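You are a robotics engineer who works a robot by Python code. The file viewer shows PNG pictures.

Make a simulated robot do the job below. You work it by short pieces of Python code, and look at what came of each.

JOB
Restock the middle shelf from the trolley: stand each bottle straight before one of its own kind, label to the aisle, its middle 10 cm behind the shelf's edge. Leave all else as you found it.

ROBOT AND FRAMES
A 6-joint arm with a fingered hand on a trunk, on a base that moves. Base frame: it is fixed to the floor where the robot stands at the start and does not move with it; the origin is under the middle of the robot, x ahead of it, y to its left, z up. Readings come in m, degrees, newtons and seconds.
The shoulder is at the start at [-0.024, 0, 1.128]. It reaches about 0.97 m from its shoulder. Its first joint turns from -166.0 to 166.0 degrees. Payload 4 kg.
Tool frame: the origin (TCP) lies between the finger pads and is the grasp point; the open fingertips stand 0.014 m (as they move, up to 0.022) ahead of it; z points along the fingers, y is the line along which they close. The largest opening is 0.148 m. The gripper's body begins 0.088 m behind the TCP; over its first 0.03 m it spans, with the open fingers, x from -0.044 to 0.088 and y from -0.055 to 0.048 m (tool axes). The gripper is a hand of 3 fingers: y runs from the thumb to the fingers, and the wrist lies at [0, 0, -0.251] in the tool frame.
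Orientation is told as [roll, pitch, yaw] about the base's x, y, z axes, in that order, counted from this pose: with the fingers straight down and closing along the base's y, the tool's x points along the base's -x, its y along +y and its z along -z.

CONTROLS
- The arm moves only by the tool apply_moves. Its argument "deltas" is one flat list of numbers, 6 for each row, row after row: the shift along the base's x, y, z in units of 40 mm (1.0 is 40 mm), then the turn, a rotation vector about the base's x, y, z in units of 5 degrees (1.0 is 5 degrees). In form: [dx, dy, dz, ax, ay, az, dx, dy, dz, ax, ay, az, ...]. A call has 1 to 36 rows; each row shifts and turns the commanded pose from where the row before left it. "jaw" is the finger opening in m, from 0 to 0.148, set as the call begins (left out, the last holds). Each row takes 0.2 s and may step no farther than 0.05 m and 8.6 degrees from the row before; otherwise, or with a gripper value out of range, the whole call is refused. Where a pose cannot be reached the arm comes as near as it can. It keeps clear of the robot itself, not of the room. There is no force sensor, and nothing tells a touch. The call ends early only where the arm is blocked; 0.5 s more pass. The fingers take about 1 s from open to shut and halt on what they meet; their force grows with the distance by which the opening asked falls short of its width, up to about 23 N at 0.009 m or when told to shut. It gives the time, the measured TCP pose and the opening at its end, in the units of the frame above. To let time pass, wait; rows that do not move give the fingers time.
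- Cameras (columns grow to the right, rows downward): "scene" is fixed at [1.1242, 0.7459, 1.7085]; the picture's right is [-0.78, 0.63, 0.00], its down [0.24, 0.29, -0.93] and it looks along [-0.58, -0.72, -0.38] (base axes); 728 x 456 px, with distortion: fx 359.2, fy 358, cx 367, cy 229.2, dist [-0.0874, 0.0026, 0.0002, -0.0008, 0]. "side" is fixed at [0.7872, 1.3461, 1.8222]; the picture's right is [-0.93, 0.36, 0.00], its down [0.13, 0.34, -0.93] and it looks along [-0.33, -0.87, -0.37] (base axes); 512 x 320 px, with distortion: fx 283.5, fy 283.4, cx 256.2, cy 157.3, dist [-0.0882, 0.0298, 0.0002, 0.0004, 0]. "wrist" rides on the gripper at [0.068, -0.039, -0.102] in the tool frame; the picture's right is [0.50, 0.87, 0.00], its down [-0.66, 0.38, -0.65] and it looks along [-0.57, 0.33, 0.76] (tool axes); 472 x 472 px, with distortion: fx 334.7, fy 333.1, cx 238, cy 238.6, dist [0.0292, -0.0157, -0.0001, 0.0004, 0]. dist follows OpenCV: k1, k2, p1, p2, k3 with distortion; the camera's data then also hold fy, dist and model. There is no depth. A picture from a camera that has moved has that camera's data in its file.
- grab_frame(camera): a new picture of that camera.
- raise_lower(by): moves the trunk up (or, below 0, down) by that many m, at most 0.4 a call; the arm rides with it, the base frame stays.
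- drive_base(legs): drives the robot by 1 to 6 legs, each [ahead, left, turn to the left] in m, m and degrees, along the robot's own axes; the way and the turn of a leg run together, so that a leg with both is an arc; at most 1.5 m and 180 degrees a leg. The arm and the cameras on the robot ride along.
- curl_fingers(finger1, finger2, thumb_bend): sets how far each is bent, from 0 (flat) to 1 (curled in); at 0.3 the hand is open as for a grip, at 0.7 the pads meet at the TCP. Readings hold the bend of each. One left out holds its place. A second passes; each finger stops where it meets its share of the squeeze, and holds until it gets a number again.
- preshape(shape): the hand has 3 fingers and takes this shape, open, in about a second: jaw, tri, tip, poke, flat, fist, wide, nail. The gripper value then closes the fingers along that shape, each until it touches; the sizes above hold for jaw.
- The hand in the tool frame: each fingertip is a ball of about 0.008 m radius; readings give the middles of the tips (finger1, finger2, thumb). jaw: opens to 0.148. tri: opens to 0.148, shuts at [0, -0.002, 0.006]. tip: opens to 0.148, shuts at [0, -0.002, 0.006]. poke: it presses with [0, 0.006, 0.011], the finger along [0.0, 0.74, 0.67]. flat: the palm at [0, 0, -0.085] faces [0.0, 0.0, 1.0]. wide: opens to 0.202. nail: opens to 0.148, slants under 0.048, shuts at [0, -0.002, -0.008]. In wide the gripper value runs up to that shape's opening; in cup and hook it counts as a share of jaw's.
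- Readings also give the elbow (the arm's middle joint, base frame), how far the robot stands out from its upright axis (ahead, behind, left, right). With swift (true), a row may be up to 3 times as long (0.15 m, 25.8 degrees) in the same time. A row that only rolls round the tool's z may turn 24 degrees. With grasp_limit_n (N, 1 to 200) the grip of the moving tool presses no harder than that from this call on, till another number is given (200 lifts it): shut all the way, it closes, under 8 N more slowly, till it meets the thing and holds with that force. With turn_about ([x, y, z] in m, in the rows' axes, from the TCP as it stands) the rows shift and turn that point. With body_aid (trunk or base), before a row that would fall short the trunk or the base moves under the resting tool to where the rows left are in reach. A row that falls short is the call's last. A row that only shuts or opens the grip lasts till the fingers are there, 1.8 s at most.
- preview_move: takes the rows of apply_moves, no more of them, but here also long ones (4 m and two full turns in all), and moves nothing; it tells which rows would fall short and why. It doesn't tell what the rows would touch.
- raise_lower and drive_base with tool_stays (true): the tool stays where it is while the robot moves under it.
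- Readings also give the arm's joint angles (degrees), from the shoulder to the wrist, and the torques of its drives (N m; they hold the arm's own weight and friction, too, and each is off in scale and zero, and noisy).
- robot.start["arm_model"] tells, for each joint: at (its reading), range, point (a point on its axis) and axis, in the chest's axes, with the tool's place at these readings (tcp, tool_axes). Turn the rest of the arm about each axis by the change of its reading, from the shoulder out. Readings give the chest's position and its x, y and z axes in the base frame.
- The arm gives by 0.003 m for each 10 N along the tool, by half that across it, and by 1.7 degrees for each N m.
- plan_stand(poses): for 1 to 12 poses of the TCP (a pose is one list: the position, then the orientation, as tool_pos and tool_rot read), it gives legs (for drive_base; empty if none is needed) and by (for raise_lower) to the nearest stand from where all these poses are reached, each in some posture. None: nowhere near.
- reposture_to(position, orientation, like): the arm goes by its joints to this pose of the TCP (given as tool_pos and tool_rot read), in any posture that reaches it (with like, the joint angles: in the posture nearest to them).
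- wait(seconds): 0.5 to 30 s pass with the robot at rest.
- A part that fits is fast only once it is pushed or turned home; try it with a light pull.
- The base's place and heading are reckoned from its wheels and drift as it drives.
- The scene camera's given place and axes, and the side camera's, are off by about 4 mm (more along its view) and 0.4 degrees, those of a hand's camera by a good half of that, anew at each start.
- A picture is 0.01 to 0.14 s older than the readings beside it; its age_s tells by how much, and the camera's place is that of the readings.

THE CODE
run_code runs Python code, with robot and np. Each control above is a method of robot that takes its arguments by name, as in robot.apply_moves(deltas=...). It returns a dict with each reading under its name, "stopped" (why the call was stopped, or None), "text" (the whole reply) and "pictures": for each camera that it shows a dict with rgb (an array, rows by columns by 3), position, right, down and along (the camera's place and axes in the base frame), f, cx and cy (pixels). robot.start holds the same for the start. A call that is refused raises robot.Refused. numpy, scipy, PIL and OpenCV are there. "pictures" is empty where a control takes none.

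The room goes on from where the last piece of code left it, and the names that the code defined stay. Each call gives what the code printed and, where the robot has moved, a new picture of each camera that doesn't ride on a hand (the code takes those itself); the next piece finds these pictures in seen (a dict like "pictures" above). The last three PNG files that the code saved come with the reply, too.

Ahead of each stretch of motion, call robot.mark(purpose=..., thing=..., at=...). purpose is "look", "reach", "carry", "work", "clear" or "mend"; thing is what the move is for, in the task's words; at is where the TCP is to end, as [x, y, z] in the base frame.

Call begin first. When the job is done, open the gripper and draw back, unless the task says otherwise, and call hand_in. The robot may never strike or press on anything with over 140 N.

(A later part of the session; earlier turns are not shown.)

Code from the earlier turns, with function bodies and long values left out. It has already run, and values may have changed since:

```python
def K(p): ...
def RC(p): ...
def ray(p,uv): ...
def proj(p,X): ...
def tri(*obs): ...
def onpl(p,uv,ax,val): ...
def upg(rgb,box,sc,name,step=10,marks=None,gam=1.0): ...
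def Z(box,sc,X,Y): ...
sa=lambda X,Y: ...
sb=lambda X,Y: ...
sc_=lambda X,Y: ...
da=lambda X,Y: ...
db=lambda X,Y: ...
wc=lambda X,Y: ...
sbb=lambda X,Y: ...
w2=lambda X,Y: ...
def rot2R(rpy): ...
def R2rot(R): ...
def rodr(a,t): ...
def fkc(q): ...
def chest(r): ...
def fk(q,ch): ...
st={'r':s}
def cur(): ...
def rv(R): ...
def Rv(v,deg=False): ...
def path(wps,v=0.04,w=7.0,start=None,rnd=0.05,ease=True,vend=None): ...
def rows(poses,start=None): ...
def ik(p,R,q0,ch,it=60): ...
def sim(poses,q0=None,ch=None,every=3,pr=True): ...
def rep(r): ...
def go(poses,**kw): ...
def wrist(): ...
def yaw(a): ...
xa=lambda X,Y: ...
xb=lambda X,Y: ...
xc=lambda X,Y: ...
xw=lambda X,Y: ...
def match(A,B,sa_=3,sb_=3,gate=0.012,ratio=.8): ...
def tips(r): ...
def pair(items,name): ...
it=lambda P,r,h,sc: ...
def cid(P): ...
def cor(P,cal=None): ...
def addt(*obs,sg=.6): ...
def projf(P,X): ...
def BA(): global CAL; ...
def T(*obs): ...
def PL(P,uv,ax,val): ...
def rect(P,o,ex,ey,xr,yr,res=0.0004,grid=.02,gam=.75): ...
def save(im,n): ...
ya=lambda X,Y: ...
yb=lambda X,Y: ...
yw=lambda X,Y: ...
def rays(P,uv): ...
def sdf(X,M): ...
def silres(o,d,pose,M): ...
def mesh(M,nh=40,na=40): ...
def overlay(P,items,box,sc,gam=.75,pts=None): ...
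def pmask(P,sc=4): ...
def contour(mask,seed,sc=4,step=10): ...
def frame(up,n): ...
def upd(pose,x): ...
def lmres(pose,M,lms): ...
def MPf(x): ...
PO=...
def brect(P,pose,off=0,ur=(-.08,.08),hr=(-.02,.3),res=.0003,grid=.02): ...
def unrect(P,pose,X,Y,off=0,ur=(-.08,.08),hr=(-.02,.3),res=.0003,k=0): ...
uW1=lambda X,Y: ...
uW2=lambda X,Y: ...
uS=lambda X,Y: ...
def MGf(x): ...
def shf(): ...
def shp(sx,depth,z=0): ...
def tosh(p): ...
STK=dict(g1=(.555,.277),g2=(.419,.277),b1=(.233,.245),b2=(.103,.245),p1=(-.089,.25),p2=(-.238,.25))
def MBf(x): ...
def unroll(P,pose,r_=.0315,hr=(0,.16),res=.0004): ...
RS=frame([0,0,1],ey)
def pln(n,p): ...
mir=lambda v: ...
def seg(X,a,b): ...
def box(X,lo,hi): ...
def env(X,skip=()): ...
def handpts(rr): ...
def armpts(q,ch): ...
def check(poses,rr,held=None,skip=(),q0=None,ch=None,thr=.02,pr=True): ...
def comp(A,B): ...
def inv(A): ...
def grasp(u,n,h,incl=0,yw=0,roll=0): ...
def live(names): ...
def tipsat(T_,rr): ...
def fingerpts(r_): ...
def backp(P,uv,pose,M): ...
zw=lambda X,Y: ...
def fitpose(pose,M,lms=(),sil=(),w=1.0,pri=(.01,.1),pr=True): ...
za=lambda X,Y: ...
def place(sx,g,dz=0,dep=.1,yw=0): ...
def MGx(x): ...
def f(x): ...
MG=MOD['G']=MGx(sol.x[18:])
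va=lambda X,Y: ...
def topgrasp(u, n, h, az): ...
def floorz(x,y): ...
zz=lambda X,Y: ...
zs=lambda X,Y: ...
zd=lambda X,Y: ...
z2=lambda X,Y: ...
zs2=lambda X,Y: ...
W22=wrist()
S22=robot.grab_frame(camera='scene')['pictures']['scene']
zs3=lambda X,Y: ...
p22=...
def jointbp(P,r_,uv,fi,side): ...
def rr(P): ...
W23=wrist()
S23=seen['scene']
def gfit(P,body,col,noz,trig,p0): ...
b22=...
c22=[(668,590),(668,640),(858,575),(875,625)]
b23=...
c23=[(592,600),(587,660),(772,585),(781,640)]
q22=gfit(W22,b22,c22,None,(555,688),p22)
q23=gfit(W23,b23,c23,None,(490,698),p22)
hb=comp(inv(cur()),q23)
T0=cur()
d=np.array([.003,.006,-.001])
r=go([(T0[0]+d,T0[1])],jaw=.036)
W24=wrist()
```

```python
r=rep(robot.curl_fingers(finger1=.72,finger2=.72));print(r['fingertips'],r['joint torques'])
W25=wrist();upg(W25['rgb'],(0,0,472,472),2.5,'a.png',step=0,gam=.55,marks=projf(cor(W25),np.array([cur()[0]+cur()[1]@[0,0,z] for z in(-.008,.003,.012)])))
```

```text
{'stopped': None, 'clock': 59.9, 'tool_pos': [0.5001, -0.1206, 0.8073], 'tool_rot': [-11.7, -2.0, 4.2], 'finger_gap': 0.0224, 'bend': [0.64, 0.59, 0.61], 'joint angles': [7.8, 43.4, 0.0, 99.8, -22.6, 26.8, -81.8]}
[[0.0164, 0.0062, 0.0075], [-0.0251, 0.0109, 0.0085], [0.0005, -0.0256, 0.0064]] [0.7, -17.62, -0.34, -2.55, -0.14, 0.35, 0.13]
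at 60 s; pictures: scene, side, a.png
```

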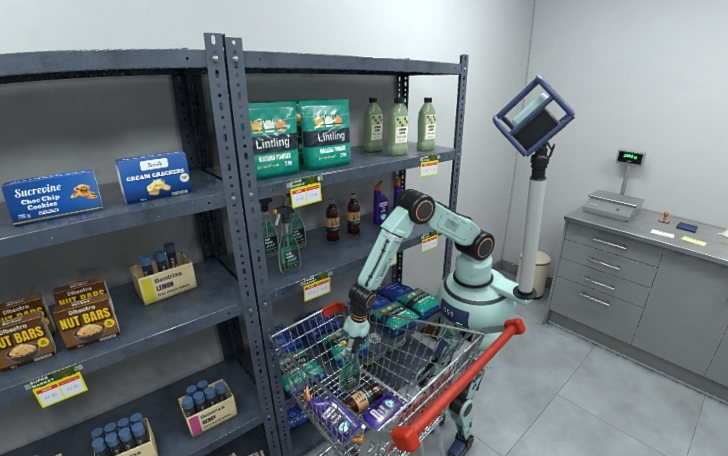

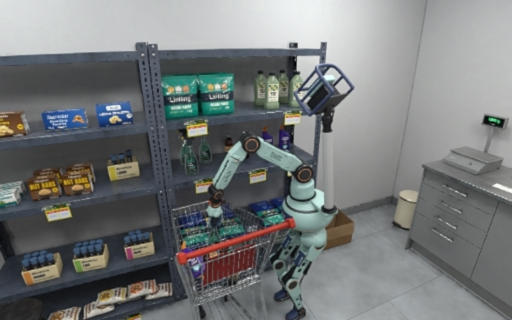

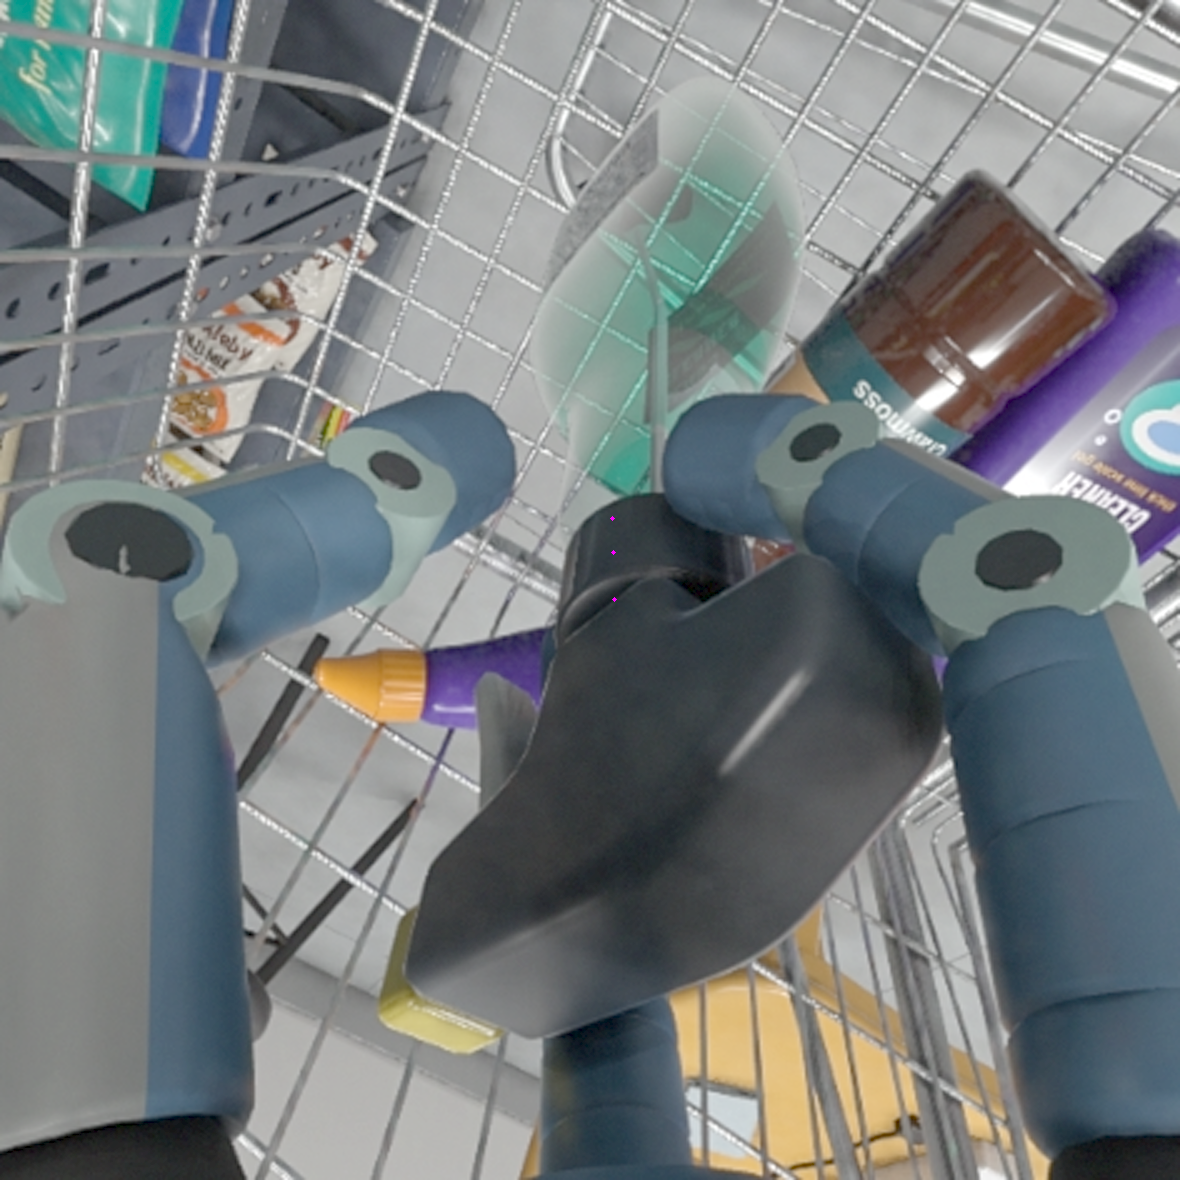

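```python
T0=cur();R1=Rv([0,0,8],True)@Rv([5,0,0],True)@T0[1]
a=(T0[0]+[0,.002,.006],T0[1]);b=(T0[0]+[.002,.03,.004],R1)
ps=path([a,b],v=.008,w=2.5,rnd=.002);print(len(ps))
robot.mark(purpose='mend',thing='glass cleaner spray bottle, to be propped on the lying brown bottle',at=b[0].tolist())
r=go(ps);print(r['fingertips'],r['joint torques'])
W26=wrist();S26=robot.grab_frame(camera='scene')['pictures']['scene']
BD=(np.array([.505,-.101,floorz(.505,-.101)+.005]),frame([0,.1,1],[0,1,0]))
save(np.hstack([overlay(W26,[(BD,MG)]+live(['B1']),(100,0,472,472),2),overlay(S26,[(BD,MG)]+live(['B1']),(325,325,395,420),10)[:944]]),'b.png')
```

```text
6
{'stopped': None, 'clock': 61.4, 'tool_pos': [0.5031, -0.0916, 0.8084], 'tool_rot': [-6.9, -2.0, 11.9], 'finger_gap': 0.0239, 'bend': [0.63, 0.59, 0.61], 'joint angles': [7.1, 42.5, 0.0, 100.4, -11.3, 26.0, -98.9]}
err [ 0.001  -0.001  -0.0029] [-0.26  0.31 -0.12]
[[0.0178, 0.0077, 0.0087], [-0.0234, 0.0108, 0.0092], [0.0005, -0.0256, 0.0064]] [0.11, -23.01, -0.48, -6.0, 0.09, -0.07, 0.13]
at 61 s; pictures: scene, side, b.png
```

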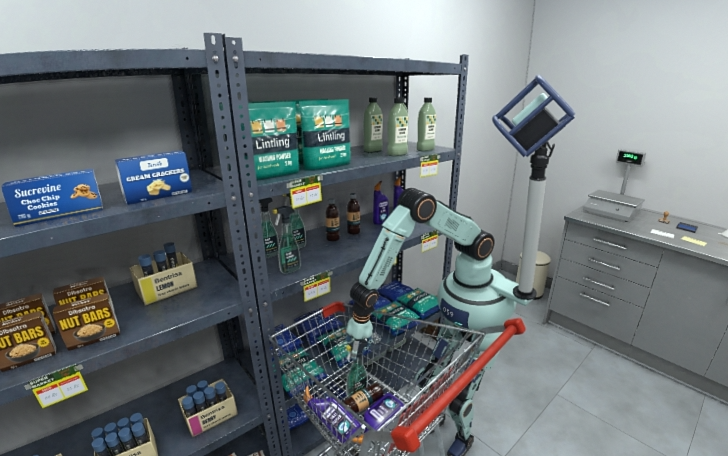

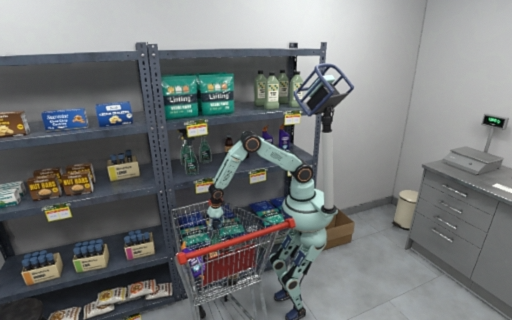

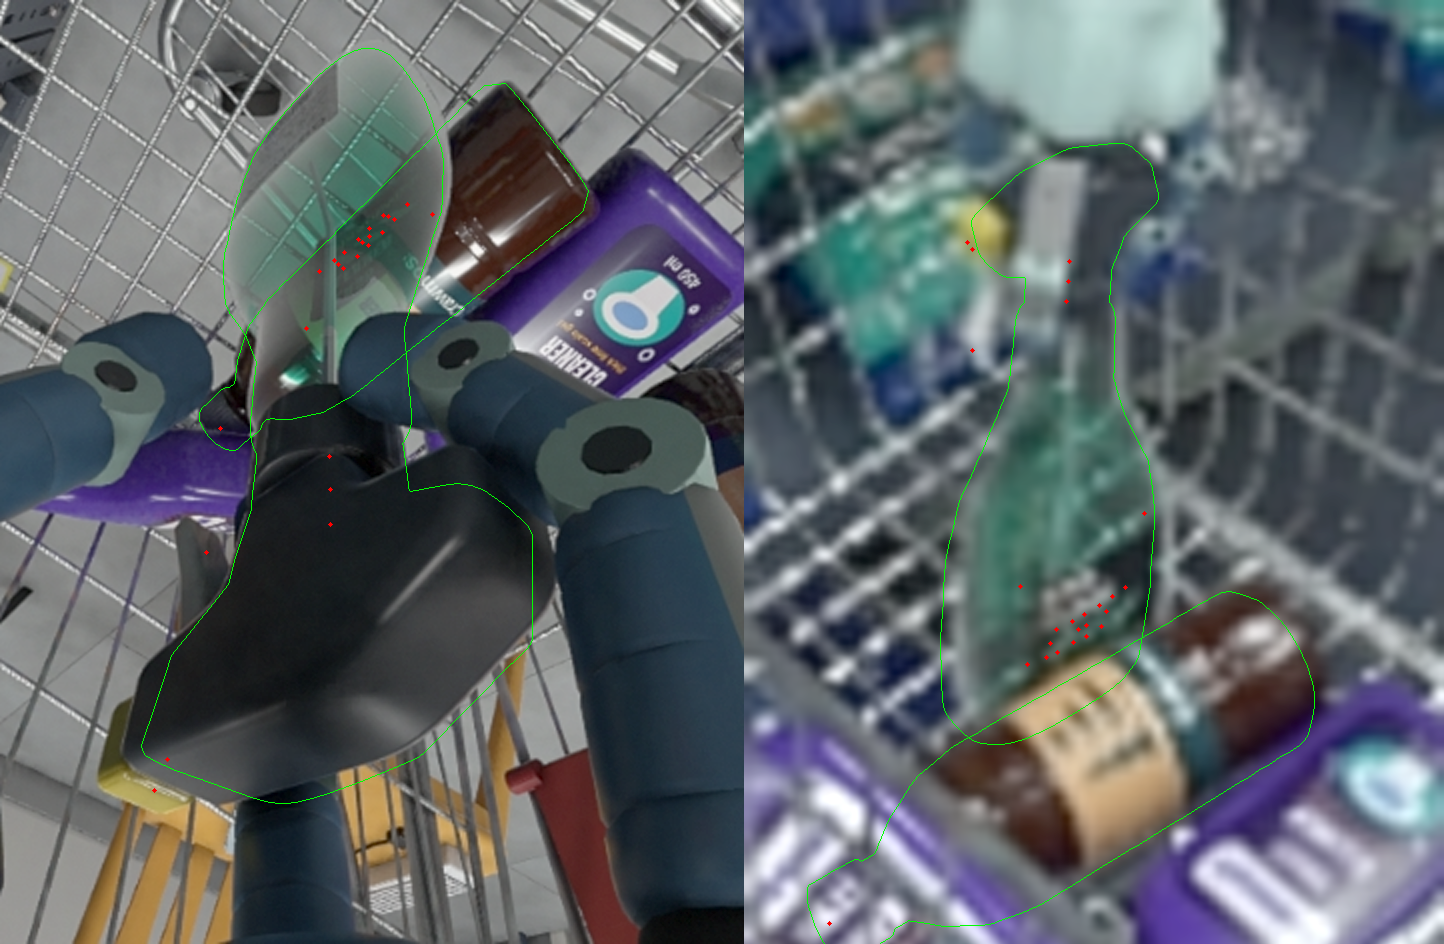

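```python
zs4=lambda X,Y:Z((325,325),10,X-744,Y)
sil=[(W26,[z2(*p) for p in((370,48),(335,60),(285,108),(245,175),(228,245),(238,310),(420,85),(446,145),(452,205),(440,262),(415,310),(268,440),(395,420))],1),(S26,[zs4(*p) for p in((985,450),(962,530),(953,620),(958,700),(1125,400),(1158,480),(1166,560),(1160,620))],1)]
p26=fitpose(BD,MG,[('trig',W26,z2(190,525)),('noz',S26,zs4(983,228)),('trig',S26,zs4(980,350))],sil,pri=(.01,.2));print(p26)
V=mesh(MG).reshape(-1,3)@p26[1].T+p26[0];print({k:round(v.min(),4) for k,v in env(V,('G2',)).items() if v.min()<.03},'lean',np.degrees(np.arcsin(p26[1][:2,2])))
T0=cur();dz=-(env(V,('G2',))['floor'].min()+.002+.001)
r=go(path([(T0[0]+[0,.003,dz],T0[1])],v=.005));print(r['fingertips'],r['joint torques'])
W27=wrist()
```

```text
shift [-0.0038  0.0006 -0.0022] turn [ 0.8 -0.7 -4.4] rms 1.99
(array([ 0.5012, -0.1004,  0.5837]), array([[-0.997 , -0.0773, -0.0043],
       [ 0.0767, -0.9933,  0.086 ],
       [-0.0109,  0.0854,  0.9963]]))
{'floor': np.float64(0.0003), 'B1': np.float64(0.0011)} lean [-0.2462  4.9321]
{'stopped': None, 'clock': 62.2, 'tool_pos': [0.5014, -0.0862, 0.8072], 'tool_rot': [-6.8, -1.9, 12.1], 'finger_gap': 0.0236, 'bend': [0.63, 0.59, 0.61], 'joint angles': [6.7, 42.7, 0.0, 100.4, -11.5, 25.8, -98.4]}
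err [-0.0017  0.0024  0.0021] [0.08 0.12 0.2 ]
[[0.0178, 0.0077, 0.0087], [-0.0235, 0.0099, 0.0094], [0.0005, -0.0256, 0.0064]] [-0.12, -21.93, -0.5, -4.82, 0.18, -0.22, 0.09]
at 62 s; pictures: scene, side
```

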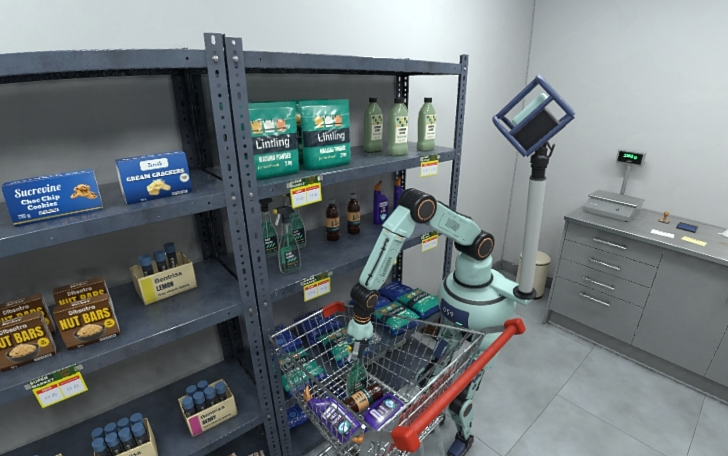

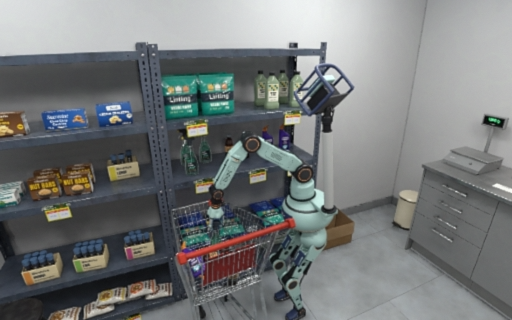

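```python
r=rep(robot.curl_fingers(finger1=.585,finger2=.555));print(r['fingertips'],r['joint torques'])
W28=wrist()
save(np.hstack([overlay(P,[(p26,MG)],(100,0,472,472),2,gam=.6) for P in (W27,W28)]),'b.png')
```

```text
{'stopped': None, 'clock': 63.5, 'tool_pos': [0.5022, -0.0881, 0.806], 'tool_rot': [-6.6, -2.1, 12.0], 'finger_gap': 0.0339, 'bend': [0.58, 0.55, 0.61], 'joint angles': [6.8, 42.9, 0.0, 100.4, -10.8, 25.7, -99.0]}
[[0.0255, 0.0137, 0.0066], [-0.0315, 0.0184, 0.0076], [0.0, -0.0265, 0.0056]] [0.47, -20.75, -0.38, -4.44, -0.07, -0.03, 0.06]
at 63 s; pictures: scene, side, b.png
```

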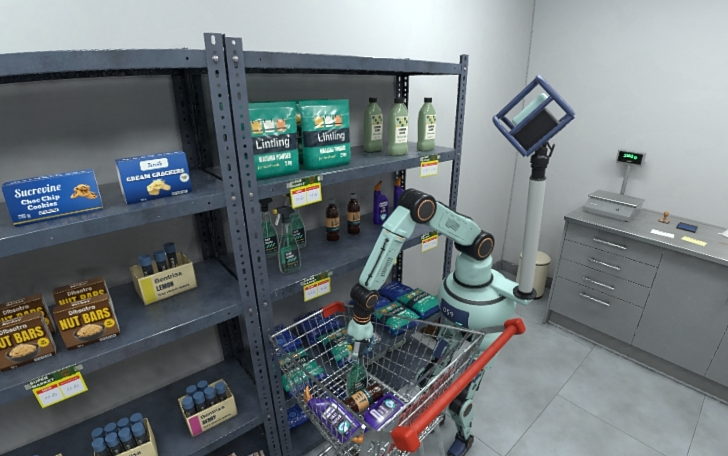

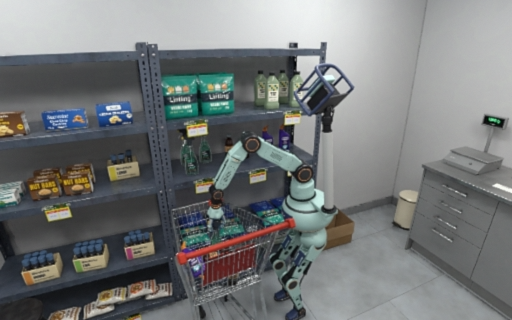

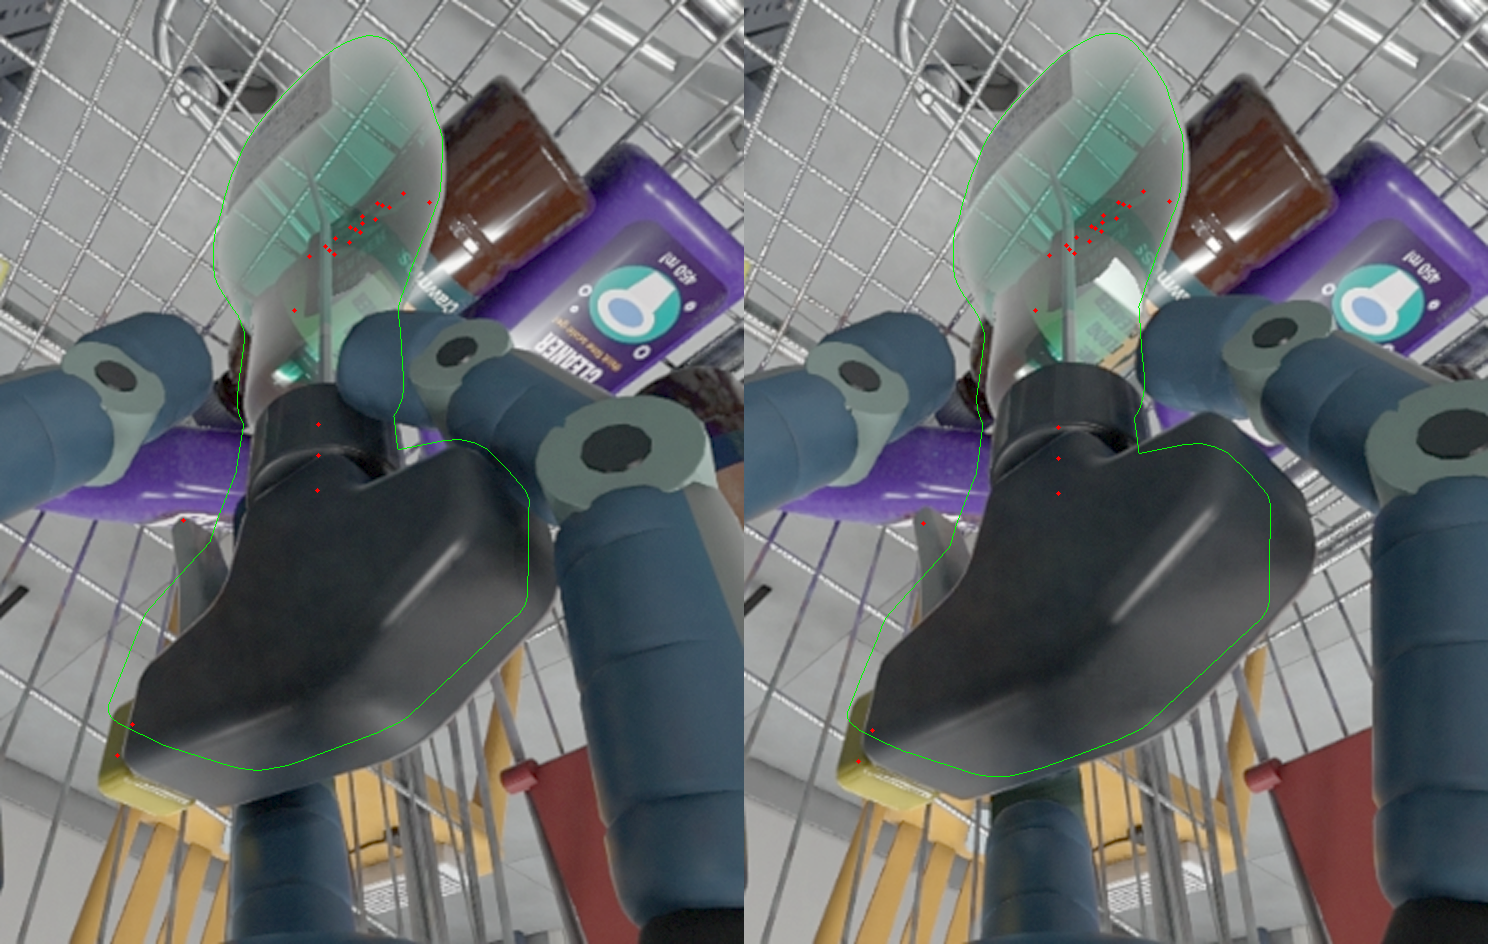

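```python
robot.mark(purpose='clear',thing='glass cleaner spray bottle, propped in the trolley',at=[.5,-.06,.89])
r=rep(robot.curl_fingers(finger1=.49,finger2=.49,thumb_bend=.5));print(r['fingertips'],r['joint torques'])
W29=wrist()
save(np.hstack([overlay(P,[(p26,MG)],(100,0,472,472),2,gam=.6) for P in (W28,W29)]),'b.png')
```

```text
{'stopped': None, 'clock': 64.4, 'tool_pos': [0.5022, -0.0881, 0.8061], 'tool_rot': [-6.6, -2.1, 12.0], 'finger_gap': 0.0635, 'bend': [0.49, 0.49, 0.51], 'joint angles': [6.8, 42.9, 0.0, 100.4, -10.8, 25.7, -99.0]}
[[0.0411, 0.023, 0.0054], [-0.04, 0.0227, 0.006], [0.0005, -0.044, 0.0058]] [0.42, -20.59, -0.53, -4.58, -0.07, 0.0, 0.05]
at 64 s; pictures: scene, side, b.png
```

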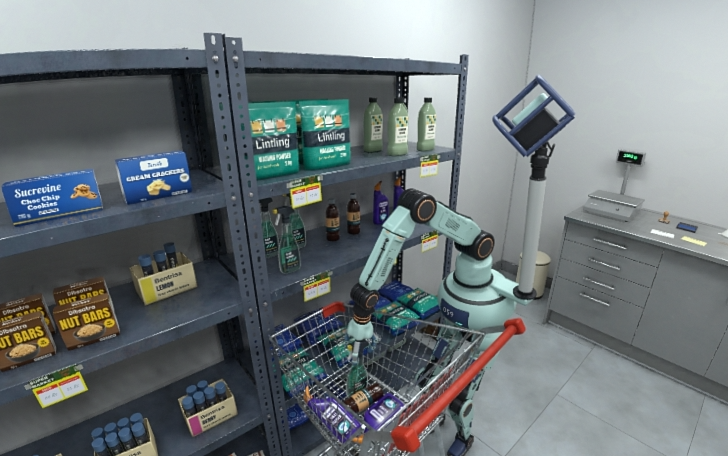

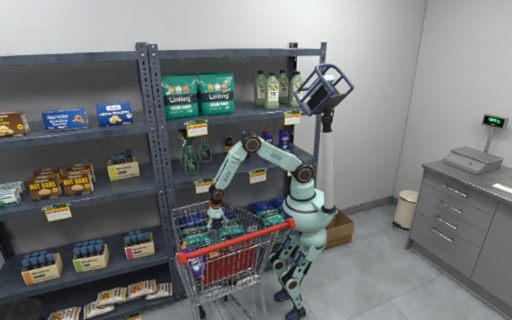

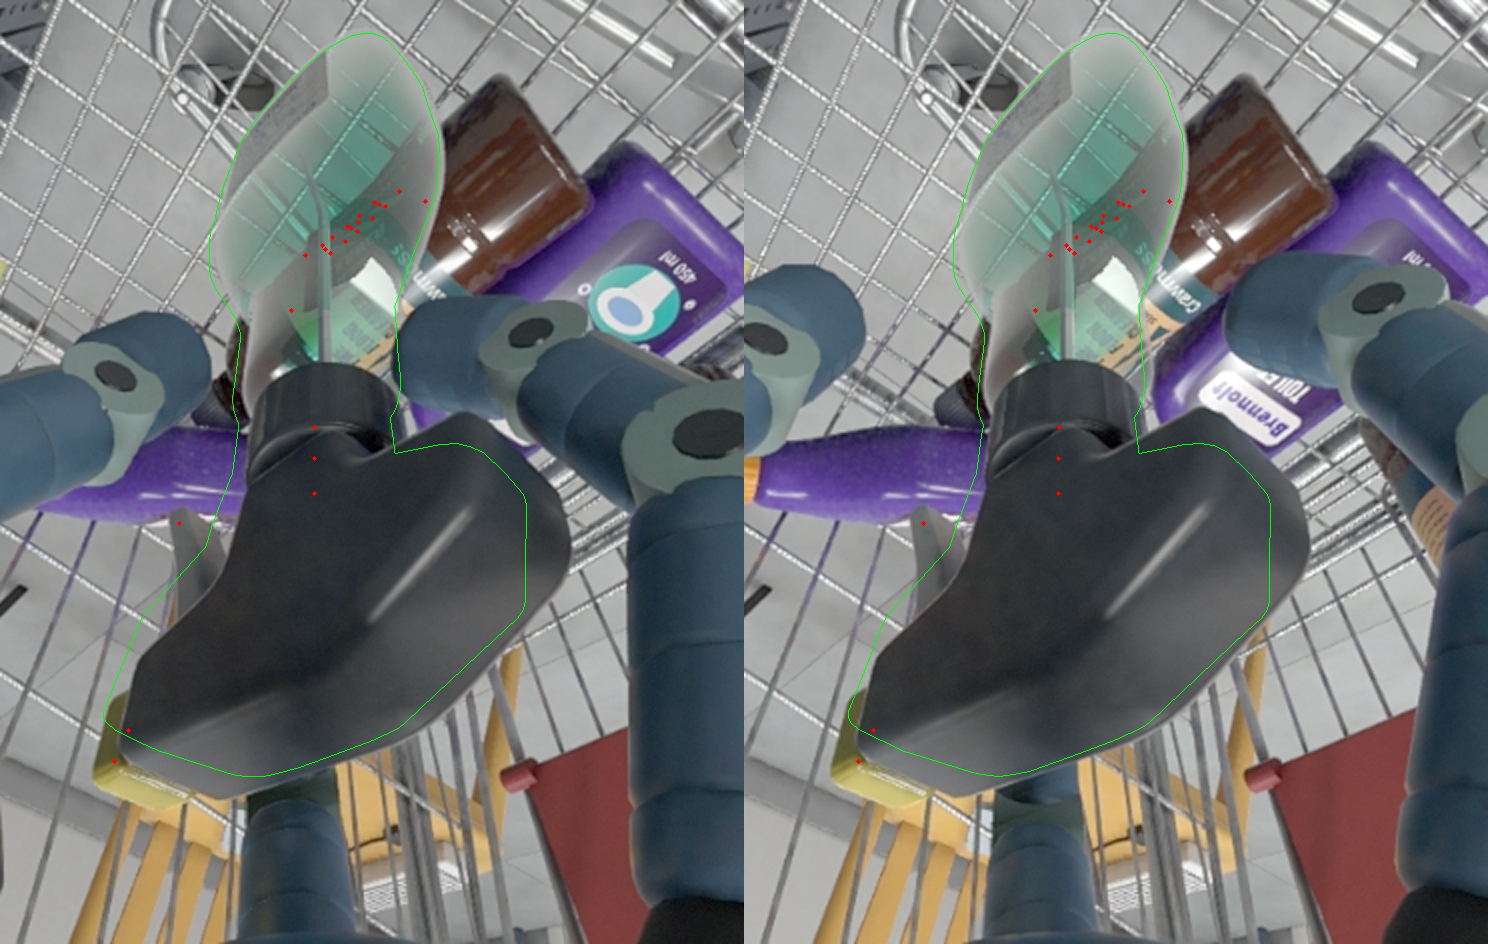

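```python
def fingerpts(r_):
    j3=np.interp(r_,[.006,.027,.045,.0625,.082,.1],[.018,.037,.051,.0643,.079,.093]);j2=np.interp(r_,[.006,.027,.053,.082,.1],[.041,.053,.06,.068,.073])
    J=np.array([[.032,-.085],[j2,-.041],[j3,-.012],[r_,.007]])
    return np.vstack([np.linspace(J[0],J[1],6)[:-1],np.linspace(J[1],J[2],4)[:-1],np.linspace(J[2],J[3],3)])
z5=lambda X,Y:Z((100,0),2,X-744,Y)
sil=[(W29,[z5(*p) for p in((1112,33),(1075,47),(1025,92),(980,165),(958,240),(968,300),(987,345),(1160,70),(1184,130),(1188,195),(1172,255),(1146,320),(993,420),(990,465),(1138,410))],1)]
p29=fitpose(p26,MG,[('trig',W29,z5(925,515))],sil,pri=(.002,.2));print(p29,np.degrees(np.arcsin(p29[1][:2,2])));PO['G2']=p29
MG['trig']=True
_env=env
def env(X,skip=()):
    d=_env(X,skip)
    for k in('G1','G2'):
        if k not in skip:
            p,R=PO[k];d[k+'trig']=np.minimum(seg(X,p+R@[-.043,0,.211],p+R@[-.026,0,.25])-.006,seg(X,p+R@[-.043,0,.262],p+R@[-.03,0,.262])-.009)
    return d
gS=grasp(.016,.001,.19,19,-10,60);Tg=comp(PO['G2'],gS);print(Tg[0],Tg[1][:,2])
T0=cur();up=(T0[0]-T0[1][:,2]*.085,T0[1])
pre=comp(PO['G2'],grasp(.013,.045,.205,33,-10,60));m1=comp(PO['G2'],grasp(.005,.07,.275,58,-8,35))
ps=path([up,m1,pre,Tg],v=.01,w=3,rnd=.02);qs,_=check(ps,[.06,.046,.046])
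STK['g2']=(.413,.28);PO['g2']=(shp(*STK['g2']),RS)
held=('G2',inv(gS));pp=place(.413,gS,.02,-.06)
a=(Tg[0]+[0,-.005,.06],Tg[1]);m2=(np.array([.45,-.15,1.1]),Rv(.6*rv(pp[1]@Tg[1].T))@Tg[1])
ps=path([a,m2,pp,place(.413,gS,.01,-.04),place(.413,gS,.01),place(.413,gS,0)],start=Tg,v=.015,rnd=.02);_=check(ps,[.044,.02,.024],held,q0=qs[-1])
```

```text
shift [-0.001   0.0006 -0.0004] turn [ 0.1 -0.4 -1. ] rms 1.01
(array([ 0.5002, -0.0998,  0.5833]), array([[-0.9954, -0.0958, -0.0091],
       [ 0.0947, -0.9919,  0.0844],
       [-0.0171,  0.0832,  0.9964]])) [-0.5229  4.8423]
[ 0.4826 -0.0812  0.7722] [-0.2497 -0.9356 -0.2498]
76 rows; ik err 0.0000 max dq [1. 2. 2. 3. 2. 6.] end q [-14.  80.  61. -59.  93. 126.] min [ -17.   31.   61.  -59.   25. -100.] max [  7.  80. 110.  -9.  93. 126.]
  f0-G2trig 2mm@73; f2-G2 6mm@75; f1-G2 9mm@66; f1-G2trig 10mm@4; f0-G2 14mm@4
49 rows; ik err 0.0000 max dq [2. 2. 2. 1. 2. 2.] end q [ 28.  20.  98. -81.  62.  90.] min [-14.  12.  63. -81.  62.  89.] max [ 28.  79. 108. -59.  93. 126.]
  held-shelf 0mm@48; held-B1 2mm@0; held-floor 7mm@0; held-tag 15mm@40
at 64 s; pictures: none, as the robot has not moved
```

```python
gS=grasp(.016,.001,.187,19,-10,-60);Tg=comp(PO['G2'],gS)
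pre=comp(PO['G2'],grasp(.015,.042,.196,29,-10,-60));m1=comp(PO['G2'],grasp(.005,.072,.275,58,-8,-72))
ps=path([up,m1,pre,Tg],v=.01,w=3,rnd=.02);qs,_=check(ps,[.046,.06,.046])
held=('G2',inv(gS));pp=place(.413,gS,.02,-.06)
a=(Tg[0]+[0,-.005,.06],Tg[1]);m2=(np.array([.45,-.15,1.1]),Rv(.6*rv(pp[1]@Tg[1].T))@Tg[1])
ps2=path([a,m2,pp,place(.413,gS,.01,-.04),place(.413,gS,.01),place(.413,gS,0)],start=Tg,v=.015,rnd=.02);_=check(ps2,[.024,.044,.02],held,q0=qs[-1])
ps=path([up,m1,pre],v=.03,w=7,rnd=.02);qs,_=check(ps,.055)
print(robot.preview_move(deltas=rows(ps+[Tg]))['text'])
```

```text
42 rows; ik err 0.0000 max dq [1. 3. 3. 4. 3. 7.] end q [-14.  80.  61. -59.  93.   6.] min [ -17.   33.   61.  -59.   26. -100.] max [  7.  80. 103.  -9.  93.   6.]
  f0-G2 -0mm@4; f1-G2trig 5mm@40; f2-G2 13mm@33; f1-G2 14mm@39
49 rows; ik err 0.0000 max dq [2. 2. 3. 1. 2. 2.] end q [ 28.  21.  98. -82.  62. -30.] min [-14.  12.  62. -82.  62. -31.] max [ 28.  79. 108. -59.  93.   6.]
  held-shelf 0mm@48; held-B1 2mm@0; held-floor 7mm@0; held-tag 15mm@40
16 rows; ik err 0.0000 max dq [ 3.  6.  5.  8.  6. 16.] end q [-17.  74.  66. -53.  86.   5.] min [ -17.   33.   66.  -53.   27. -100.] max [  7.  74. 103.  -9.  86.   5.]
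  f0-G2 8mm@1; f2-G2 10mm@13; f1-G2trig 16mm@1; f1-G2 19mm@15
every row is in reach
fingertips at the last pose, as now bent (base frame): [[0.462, -0.071, 0.728], [0.526, -0.099, 0.769], [0.456, -0.09, 0.804]]
at 64 s; pictures: scene, side
```

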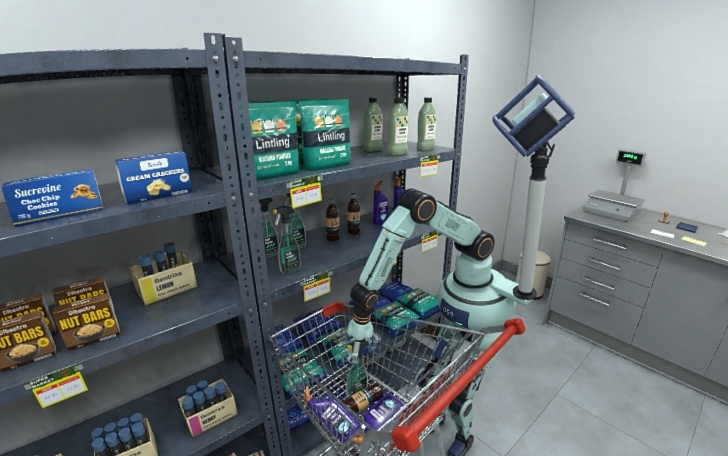

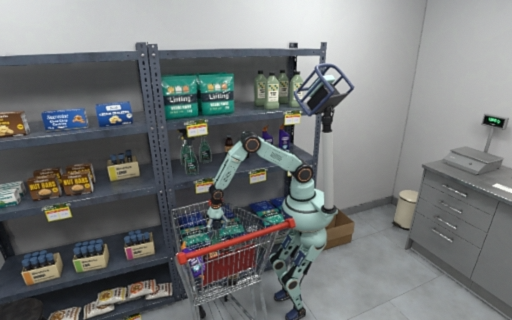

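```python
gS=grasp(.0145,.001,.185,19,-10,-60);Tg=comp(PO['G2'],gS)
pre=comp(PO['G2'],grasp(.0145,.045,.196,29,-10,-60))
ps=path([up,m1,pre],v=.03,w=7,rnd=.02);qs,_=check(ps,.063)
robot.mark(purpose='reach',thing='glass cleaner spray bottle, by its neck from the label side',at=Tg[0].tolist())
r=go(ps,jaw=.11)
W30=wrist();save(overlay(W30,live(['G2','P2']),(0,0,472,472),2.5),'a.png')
```

```text
16 rows; ik err 0.0000 max dq [ 3.  6.  5.  8.  6. 16.] end q [-17.  74.  65. -52.  87.   5.] min [ -17.   33.   65.  -52.   27. -100.] max [  7.  74. 103.  -9.  87.   5.]
  f2-G2 11mm@13; f0-G2 16mm@1; f1-G2trig 19mm@15; wrist-rear 19mm@15
{'stopped': None, 'clock': 68.1, 'tool_pos': [0.4877, -0.0369, 0.775], 'tool_rot': [-61.9, -28.9, -29.2], 'finger_gap': 0.1072, 'bend': [0.41, 0.41, 0.42], 'joint angles': [-17.2, 74.3, 0.0, 65.3, -52.4, 86.7, 5.2]}
err [-0.0006  0.0003  0.0004] [-0.12 -0.03 -0.17]
at 68 s; pictures: scene, side, a.png
```

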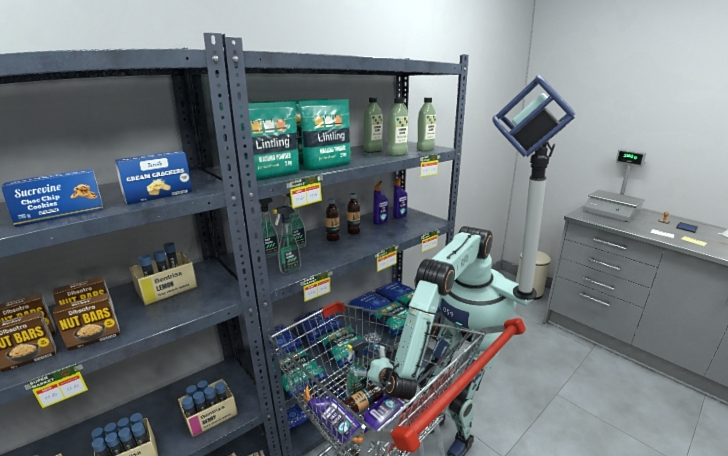

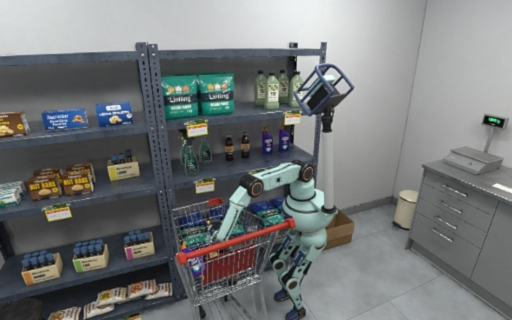

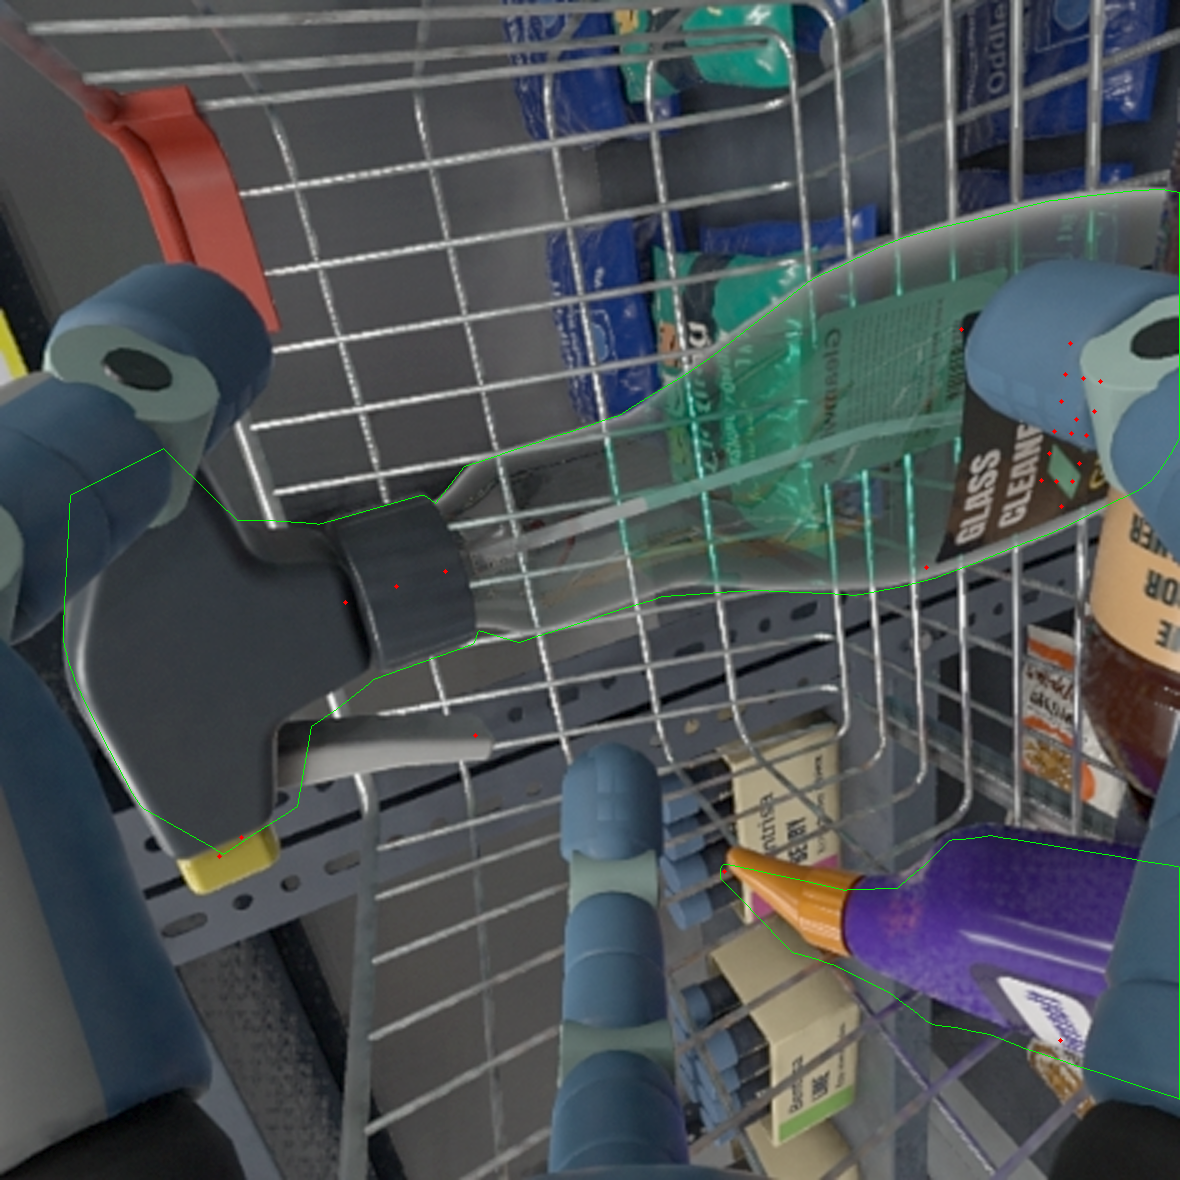

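```python
import inspect
print(cur())
print(st['r']['text'])
print(PO)
print(gS)
```

```text
(array([ 0.4877, -0.0369,  0.775 ]), array([[-0.7642,  0.6019, -0.2316],
       [ 0.4271,  0.2032, -0.8811],
       [-0.4833, -0.7723, -0.4124]]))
clock: 68.1
tool_pos: [0.4877, -0.0369, 0.775]
tool_rot: [-61.9, -28.9, -29.2]
finger_gap: 0.1072
shape: jaw
bend: [0.41, 0.41, 0.42]
fingertips: [[0.0536, 0.0318, 0.0051], [-0.054, 0.0312, 0.0058], [-0.0011, -0.0638, 0.0054]]
joint angles: [-17.2, 74.3, 0.0, 65.3, -52.4, 86.7, 5.2]
joint torques: [-0.85, -24.17, -0.42, -4.72, -0.54, 0.99, 0.06]
elbow: [0.3368, 0.1101, 1.1468]
joints allow a turn about the tool's z of: [160.0, -170.0]
trunk travel left (down, up): [-0.277, 0.04]
robot x, y, heading: [-0.0008, -0.0033, 0.0]
stands out: [0.606, 0.276, 0.335, 0.26]
chest position: [-0.0529, 0.0002, 1.1328]
chest axes: [[0.9915, 0.0, -0.1298], [0.0, 1.0, 0.0], [0.1298, 0.0, 0.9915]]
{'P1': (array([0.4129, 0.0324, 0.5912]), array([[ 0.1502,  0.0347,  0.988 ],
       [-0.9782, -0.14  ,  0.1536],
       [ 0.1437, -0.9895,  0.0129]])), 'P2': (array([0.6283, 0.0529, 0.5979]), array([[-0.8864, -0.3936,  0.2436],
       [-0.0045, -0.519 , -0.8547],
       [ 0.4629, -0.7587,  0.4583]])), 'G1': (array([ 0.5577, -0.4581,  1.009 ]), array([[-0.9994,  0.035 ,  0.    ],
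       [-0.035 , -0.9994,  0.    ],
       [ 0.    , -0.    ,  1.    ]])), 'G2': (array([ 0.5002, -0.0998,  0.5833]), array([[-0.9954, -0.0958, -0.0091],
       [ 0.0947, -0.9919,  0.0844],
       [-0.0171,  0.0832,  0.9964]])), 'Gs2': (array([ 0.425, -0.635,  1.006]), array([[-1., -0.,  0.],
       [ 0., -1.,  0.],
       [ 0., -0.,  1.]])), 'Gs1': (array([ 0.56 , -0.635,  1.006]), array([[-1., -0.,  0.],
       [ 0., -1.,  0.],
       [ 0., -0.,  1.]])), 'B1': (array([ 0.4385, -0.0406,  0.6017]), array([[-0.0135,  0.0219,  0.9997],
       [-0.9999, -0.    , -0.0135],
       [-0.0003, -0.9998,  0.0219]])), 'B2': (array([0.472 , 0.1483, 0.5604]), array([[ 0.0001, -0.9996, -0.0273],
       [ 0.9852, -0.0046,  0.1712],
       [-0.1713, -0.0269,  0.9849]])), 'g1': (array([ 0.564, -0.64 ,  1.008]), array([[-0.9994,  0.035 ,  0.    ],
       [-0.035 , -0.9994,  0.    ],
       [ 0.    , -0.    ,  1.    ]])), 'g2': (array([ 0.4225, -0.643 ,  1.009 ]), array([[-0.9994,  0.035 ,  0.    ],
       [-0.035 , -0.9994,  0.    ],
       [ 0.    , -0.    ,  1.    ]])), 'b1': (array([ 0.2414, -0.6143,  1.008 ]), array([[-0.9994,  0.035 ,  0.    ],
       [-0.035 , -0.9994,  0.    ],
       [ 0.    , -0.    ,  1.    ]])), 'b2': (array([ 0.1115, -0.6188,  1.008 ]), array([[-0.9994,  0.035 ,  0.    ],
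       [-0.035 , -0.9994,  0.    ],
       [ 0.    , -0.    ,  1.    ]])), 'p1': (array([-0.0802, -0.6305,  1.008 ]), array([[-0.9994,  0.035 ,  0.    ],
       [-0.035 , -0.9994,  0.    ],
       [ 0.    , -0.    ,  1.    ]])), 'p2': (array([-0.2291, -0.6357,  1.008 ]), array([[-0.9994,  0.035 ,  0.    ],
       [-0.035 , -0.9994,  0.    ],
       [ 0.    , -0.    ,  1.    ]]))}
(array([ 0.0145, -0.001 ,  0.185 ]), array([[ 0.8246, -0.5414,  0.1642],
       [-0.3107, -0.1908,  0.9312],
       [-0.4728, -0.8188, -0.3256]]))
at 68 s; pictures: none, as the robot has not moved
```

```python
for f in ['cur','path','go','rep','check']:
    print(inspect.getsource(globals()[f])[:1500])
W=wrist()
save(overlay(W,live(['G2','B1','P1','P2','B2']),(0,0,472,472),2.0),'a.png')
Tg=comp(PO['G2'],gS);print(Tg[0],R2rot(Tg[1]))
```

```text
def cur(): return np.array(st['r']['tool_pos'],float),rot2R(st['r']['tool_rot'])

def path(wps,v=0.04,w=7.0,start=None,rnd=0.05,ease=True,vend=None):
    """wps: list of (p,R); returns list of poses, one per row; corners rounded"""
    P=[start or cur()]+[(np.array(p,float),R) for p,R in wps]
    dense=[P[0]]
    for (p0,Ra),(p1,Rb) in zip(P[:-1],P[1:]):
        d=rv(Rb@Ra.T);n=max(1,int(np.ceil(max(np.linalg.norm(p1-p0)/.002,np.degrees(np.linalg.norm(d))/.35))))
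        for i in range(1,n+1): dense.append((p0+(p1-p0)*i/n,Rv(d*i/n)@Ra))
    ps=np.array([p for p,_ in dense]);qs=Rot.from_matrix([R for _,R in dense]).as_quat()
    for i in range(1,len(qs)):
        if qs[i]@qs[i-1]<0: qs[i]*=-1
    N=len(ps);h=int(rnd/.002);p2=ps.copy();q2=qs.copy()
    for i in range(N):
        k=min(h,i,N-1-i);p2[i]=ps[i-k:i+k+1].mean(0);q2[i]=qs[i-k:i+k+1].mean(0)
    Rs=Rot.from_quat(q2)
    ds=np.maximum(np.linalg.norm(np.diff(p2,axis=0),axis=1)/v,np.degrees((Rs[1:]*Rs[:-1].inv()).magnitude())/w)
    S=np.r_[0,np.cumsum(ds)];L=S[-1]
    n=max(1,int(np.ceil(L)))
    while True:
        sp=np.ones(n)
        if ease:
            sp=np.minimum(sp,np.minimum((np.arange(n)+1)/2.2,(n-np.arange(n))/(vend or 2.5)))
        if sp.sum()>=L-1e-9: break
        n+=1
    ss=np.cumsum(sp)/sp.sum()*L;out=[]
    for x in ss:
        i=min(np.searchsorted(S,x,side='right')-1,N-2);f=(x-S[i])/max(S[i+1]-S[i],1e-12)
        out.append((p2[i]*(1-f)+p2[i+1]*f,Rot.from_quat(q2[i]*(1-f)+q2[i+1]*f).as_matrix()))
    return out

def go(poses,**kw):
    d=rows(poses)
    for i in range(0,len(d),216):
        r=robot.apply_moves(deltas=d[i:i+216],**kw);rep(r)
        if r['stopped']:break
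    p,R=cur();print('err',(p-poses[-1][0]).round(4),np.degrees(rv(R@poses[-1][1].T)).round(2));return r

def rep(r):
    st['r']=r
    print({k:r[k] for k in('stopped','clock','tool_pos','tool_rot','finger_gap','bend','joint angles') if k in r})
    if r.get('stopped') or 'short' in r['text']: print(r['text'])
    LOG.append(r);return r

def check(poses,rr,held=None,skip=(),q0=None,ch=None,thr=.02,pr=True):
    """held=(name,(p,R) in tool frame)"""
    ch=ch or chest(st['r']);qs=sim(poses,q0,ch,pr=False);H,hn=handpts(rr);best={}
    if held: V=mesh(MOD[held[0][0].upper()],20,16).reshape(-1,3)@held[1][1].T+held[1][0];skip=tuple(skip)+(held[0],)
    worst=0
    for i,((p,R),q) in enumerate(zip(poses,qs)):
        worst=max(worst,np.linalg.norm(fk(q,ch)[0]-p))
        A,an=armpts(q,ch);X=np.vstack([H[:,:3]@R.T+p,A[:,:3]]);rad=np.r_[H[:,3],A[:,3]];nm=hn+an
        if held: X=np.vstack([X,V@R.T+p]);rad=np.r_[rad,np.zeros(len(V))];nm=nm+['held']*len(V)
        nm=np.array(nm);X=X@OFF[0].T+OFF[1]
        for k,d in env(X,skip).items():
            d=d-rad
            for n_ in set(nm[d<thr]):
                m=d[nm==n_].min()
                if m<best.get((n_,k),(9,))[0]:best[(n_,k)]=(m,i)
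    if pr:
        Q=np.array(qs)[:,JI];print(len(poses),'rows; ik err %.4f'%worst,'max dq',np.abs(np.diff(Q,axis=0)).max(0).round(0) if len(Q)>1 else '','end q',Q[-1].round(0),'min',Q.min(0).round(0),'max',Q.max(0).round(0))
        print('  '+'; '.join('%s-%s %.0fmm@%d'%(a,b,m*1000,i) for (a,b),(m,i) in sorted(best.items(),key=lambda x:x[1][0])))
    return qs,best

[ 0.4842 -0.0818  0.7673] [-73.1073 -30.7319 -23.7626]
at 68 s; pictures: a.png
```

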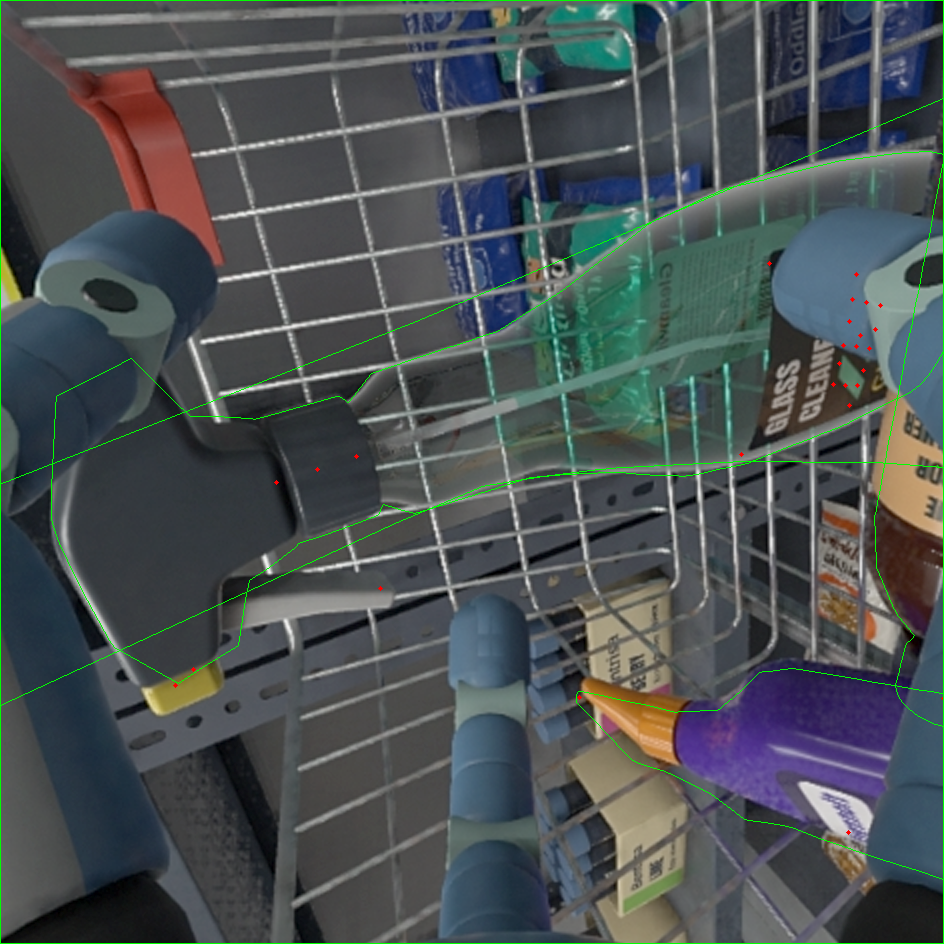

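```python
robot.mark(purpose='reach',thing='second green spray bottle',at=Tg[0].round(3).tolist())
ps=path([Tg],v=.015)
check(ps,.053,skip=())
go(ps,jaw=.088)
W31=wrist()
save(overlay(W31,live(['G2']),(0,0,472,472),2.0),'a.png')
```

```text
5 rows; ik err 0.0001 max dq [1. 2. 1. 2. 2. 0.] end q [-14.  81.  60. -59.  93.   5.] min [-17.  75.  60. -59.  88.   5.] max [-14.  81.  64. -53.  93.   5.]
  f0-G2 5mm@4; f1-G2trig 7mm@3; f1-G2 8mm@2; f2-G2 15mm@4
{'stopped': None, 'clock': 69.5, 'tool_pos': [0.4853, -0.0815, 0.7669], 'tool_rot': [-73.1, -30.4, -23.9], 'finger_gap': 0.0856, 'bend': [0.47, 0.47, 0.47], 'joint angles': [-14.2, 80.8, 0.0, 60.0, -58.8, 93.4, 4.7]}
err [ 0.0011  0.0003 -0.0004] [ 0.14  0.3  -0.13]
at 69 s; pictures: scene, side, a.png
```

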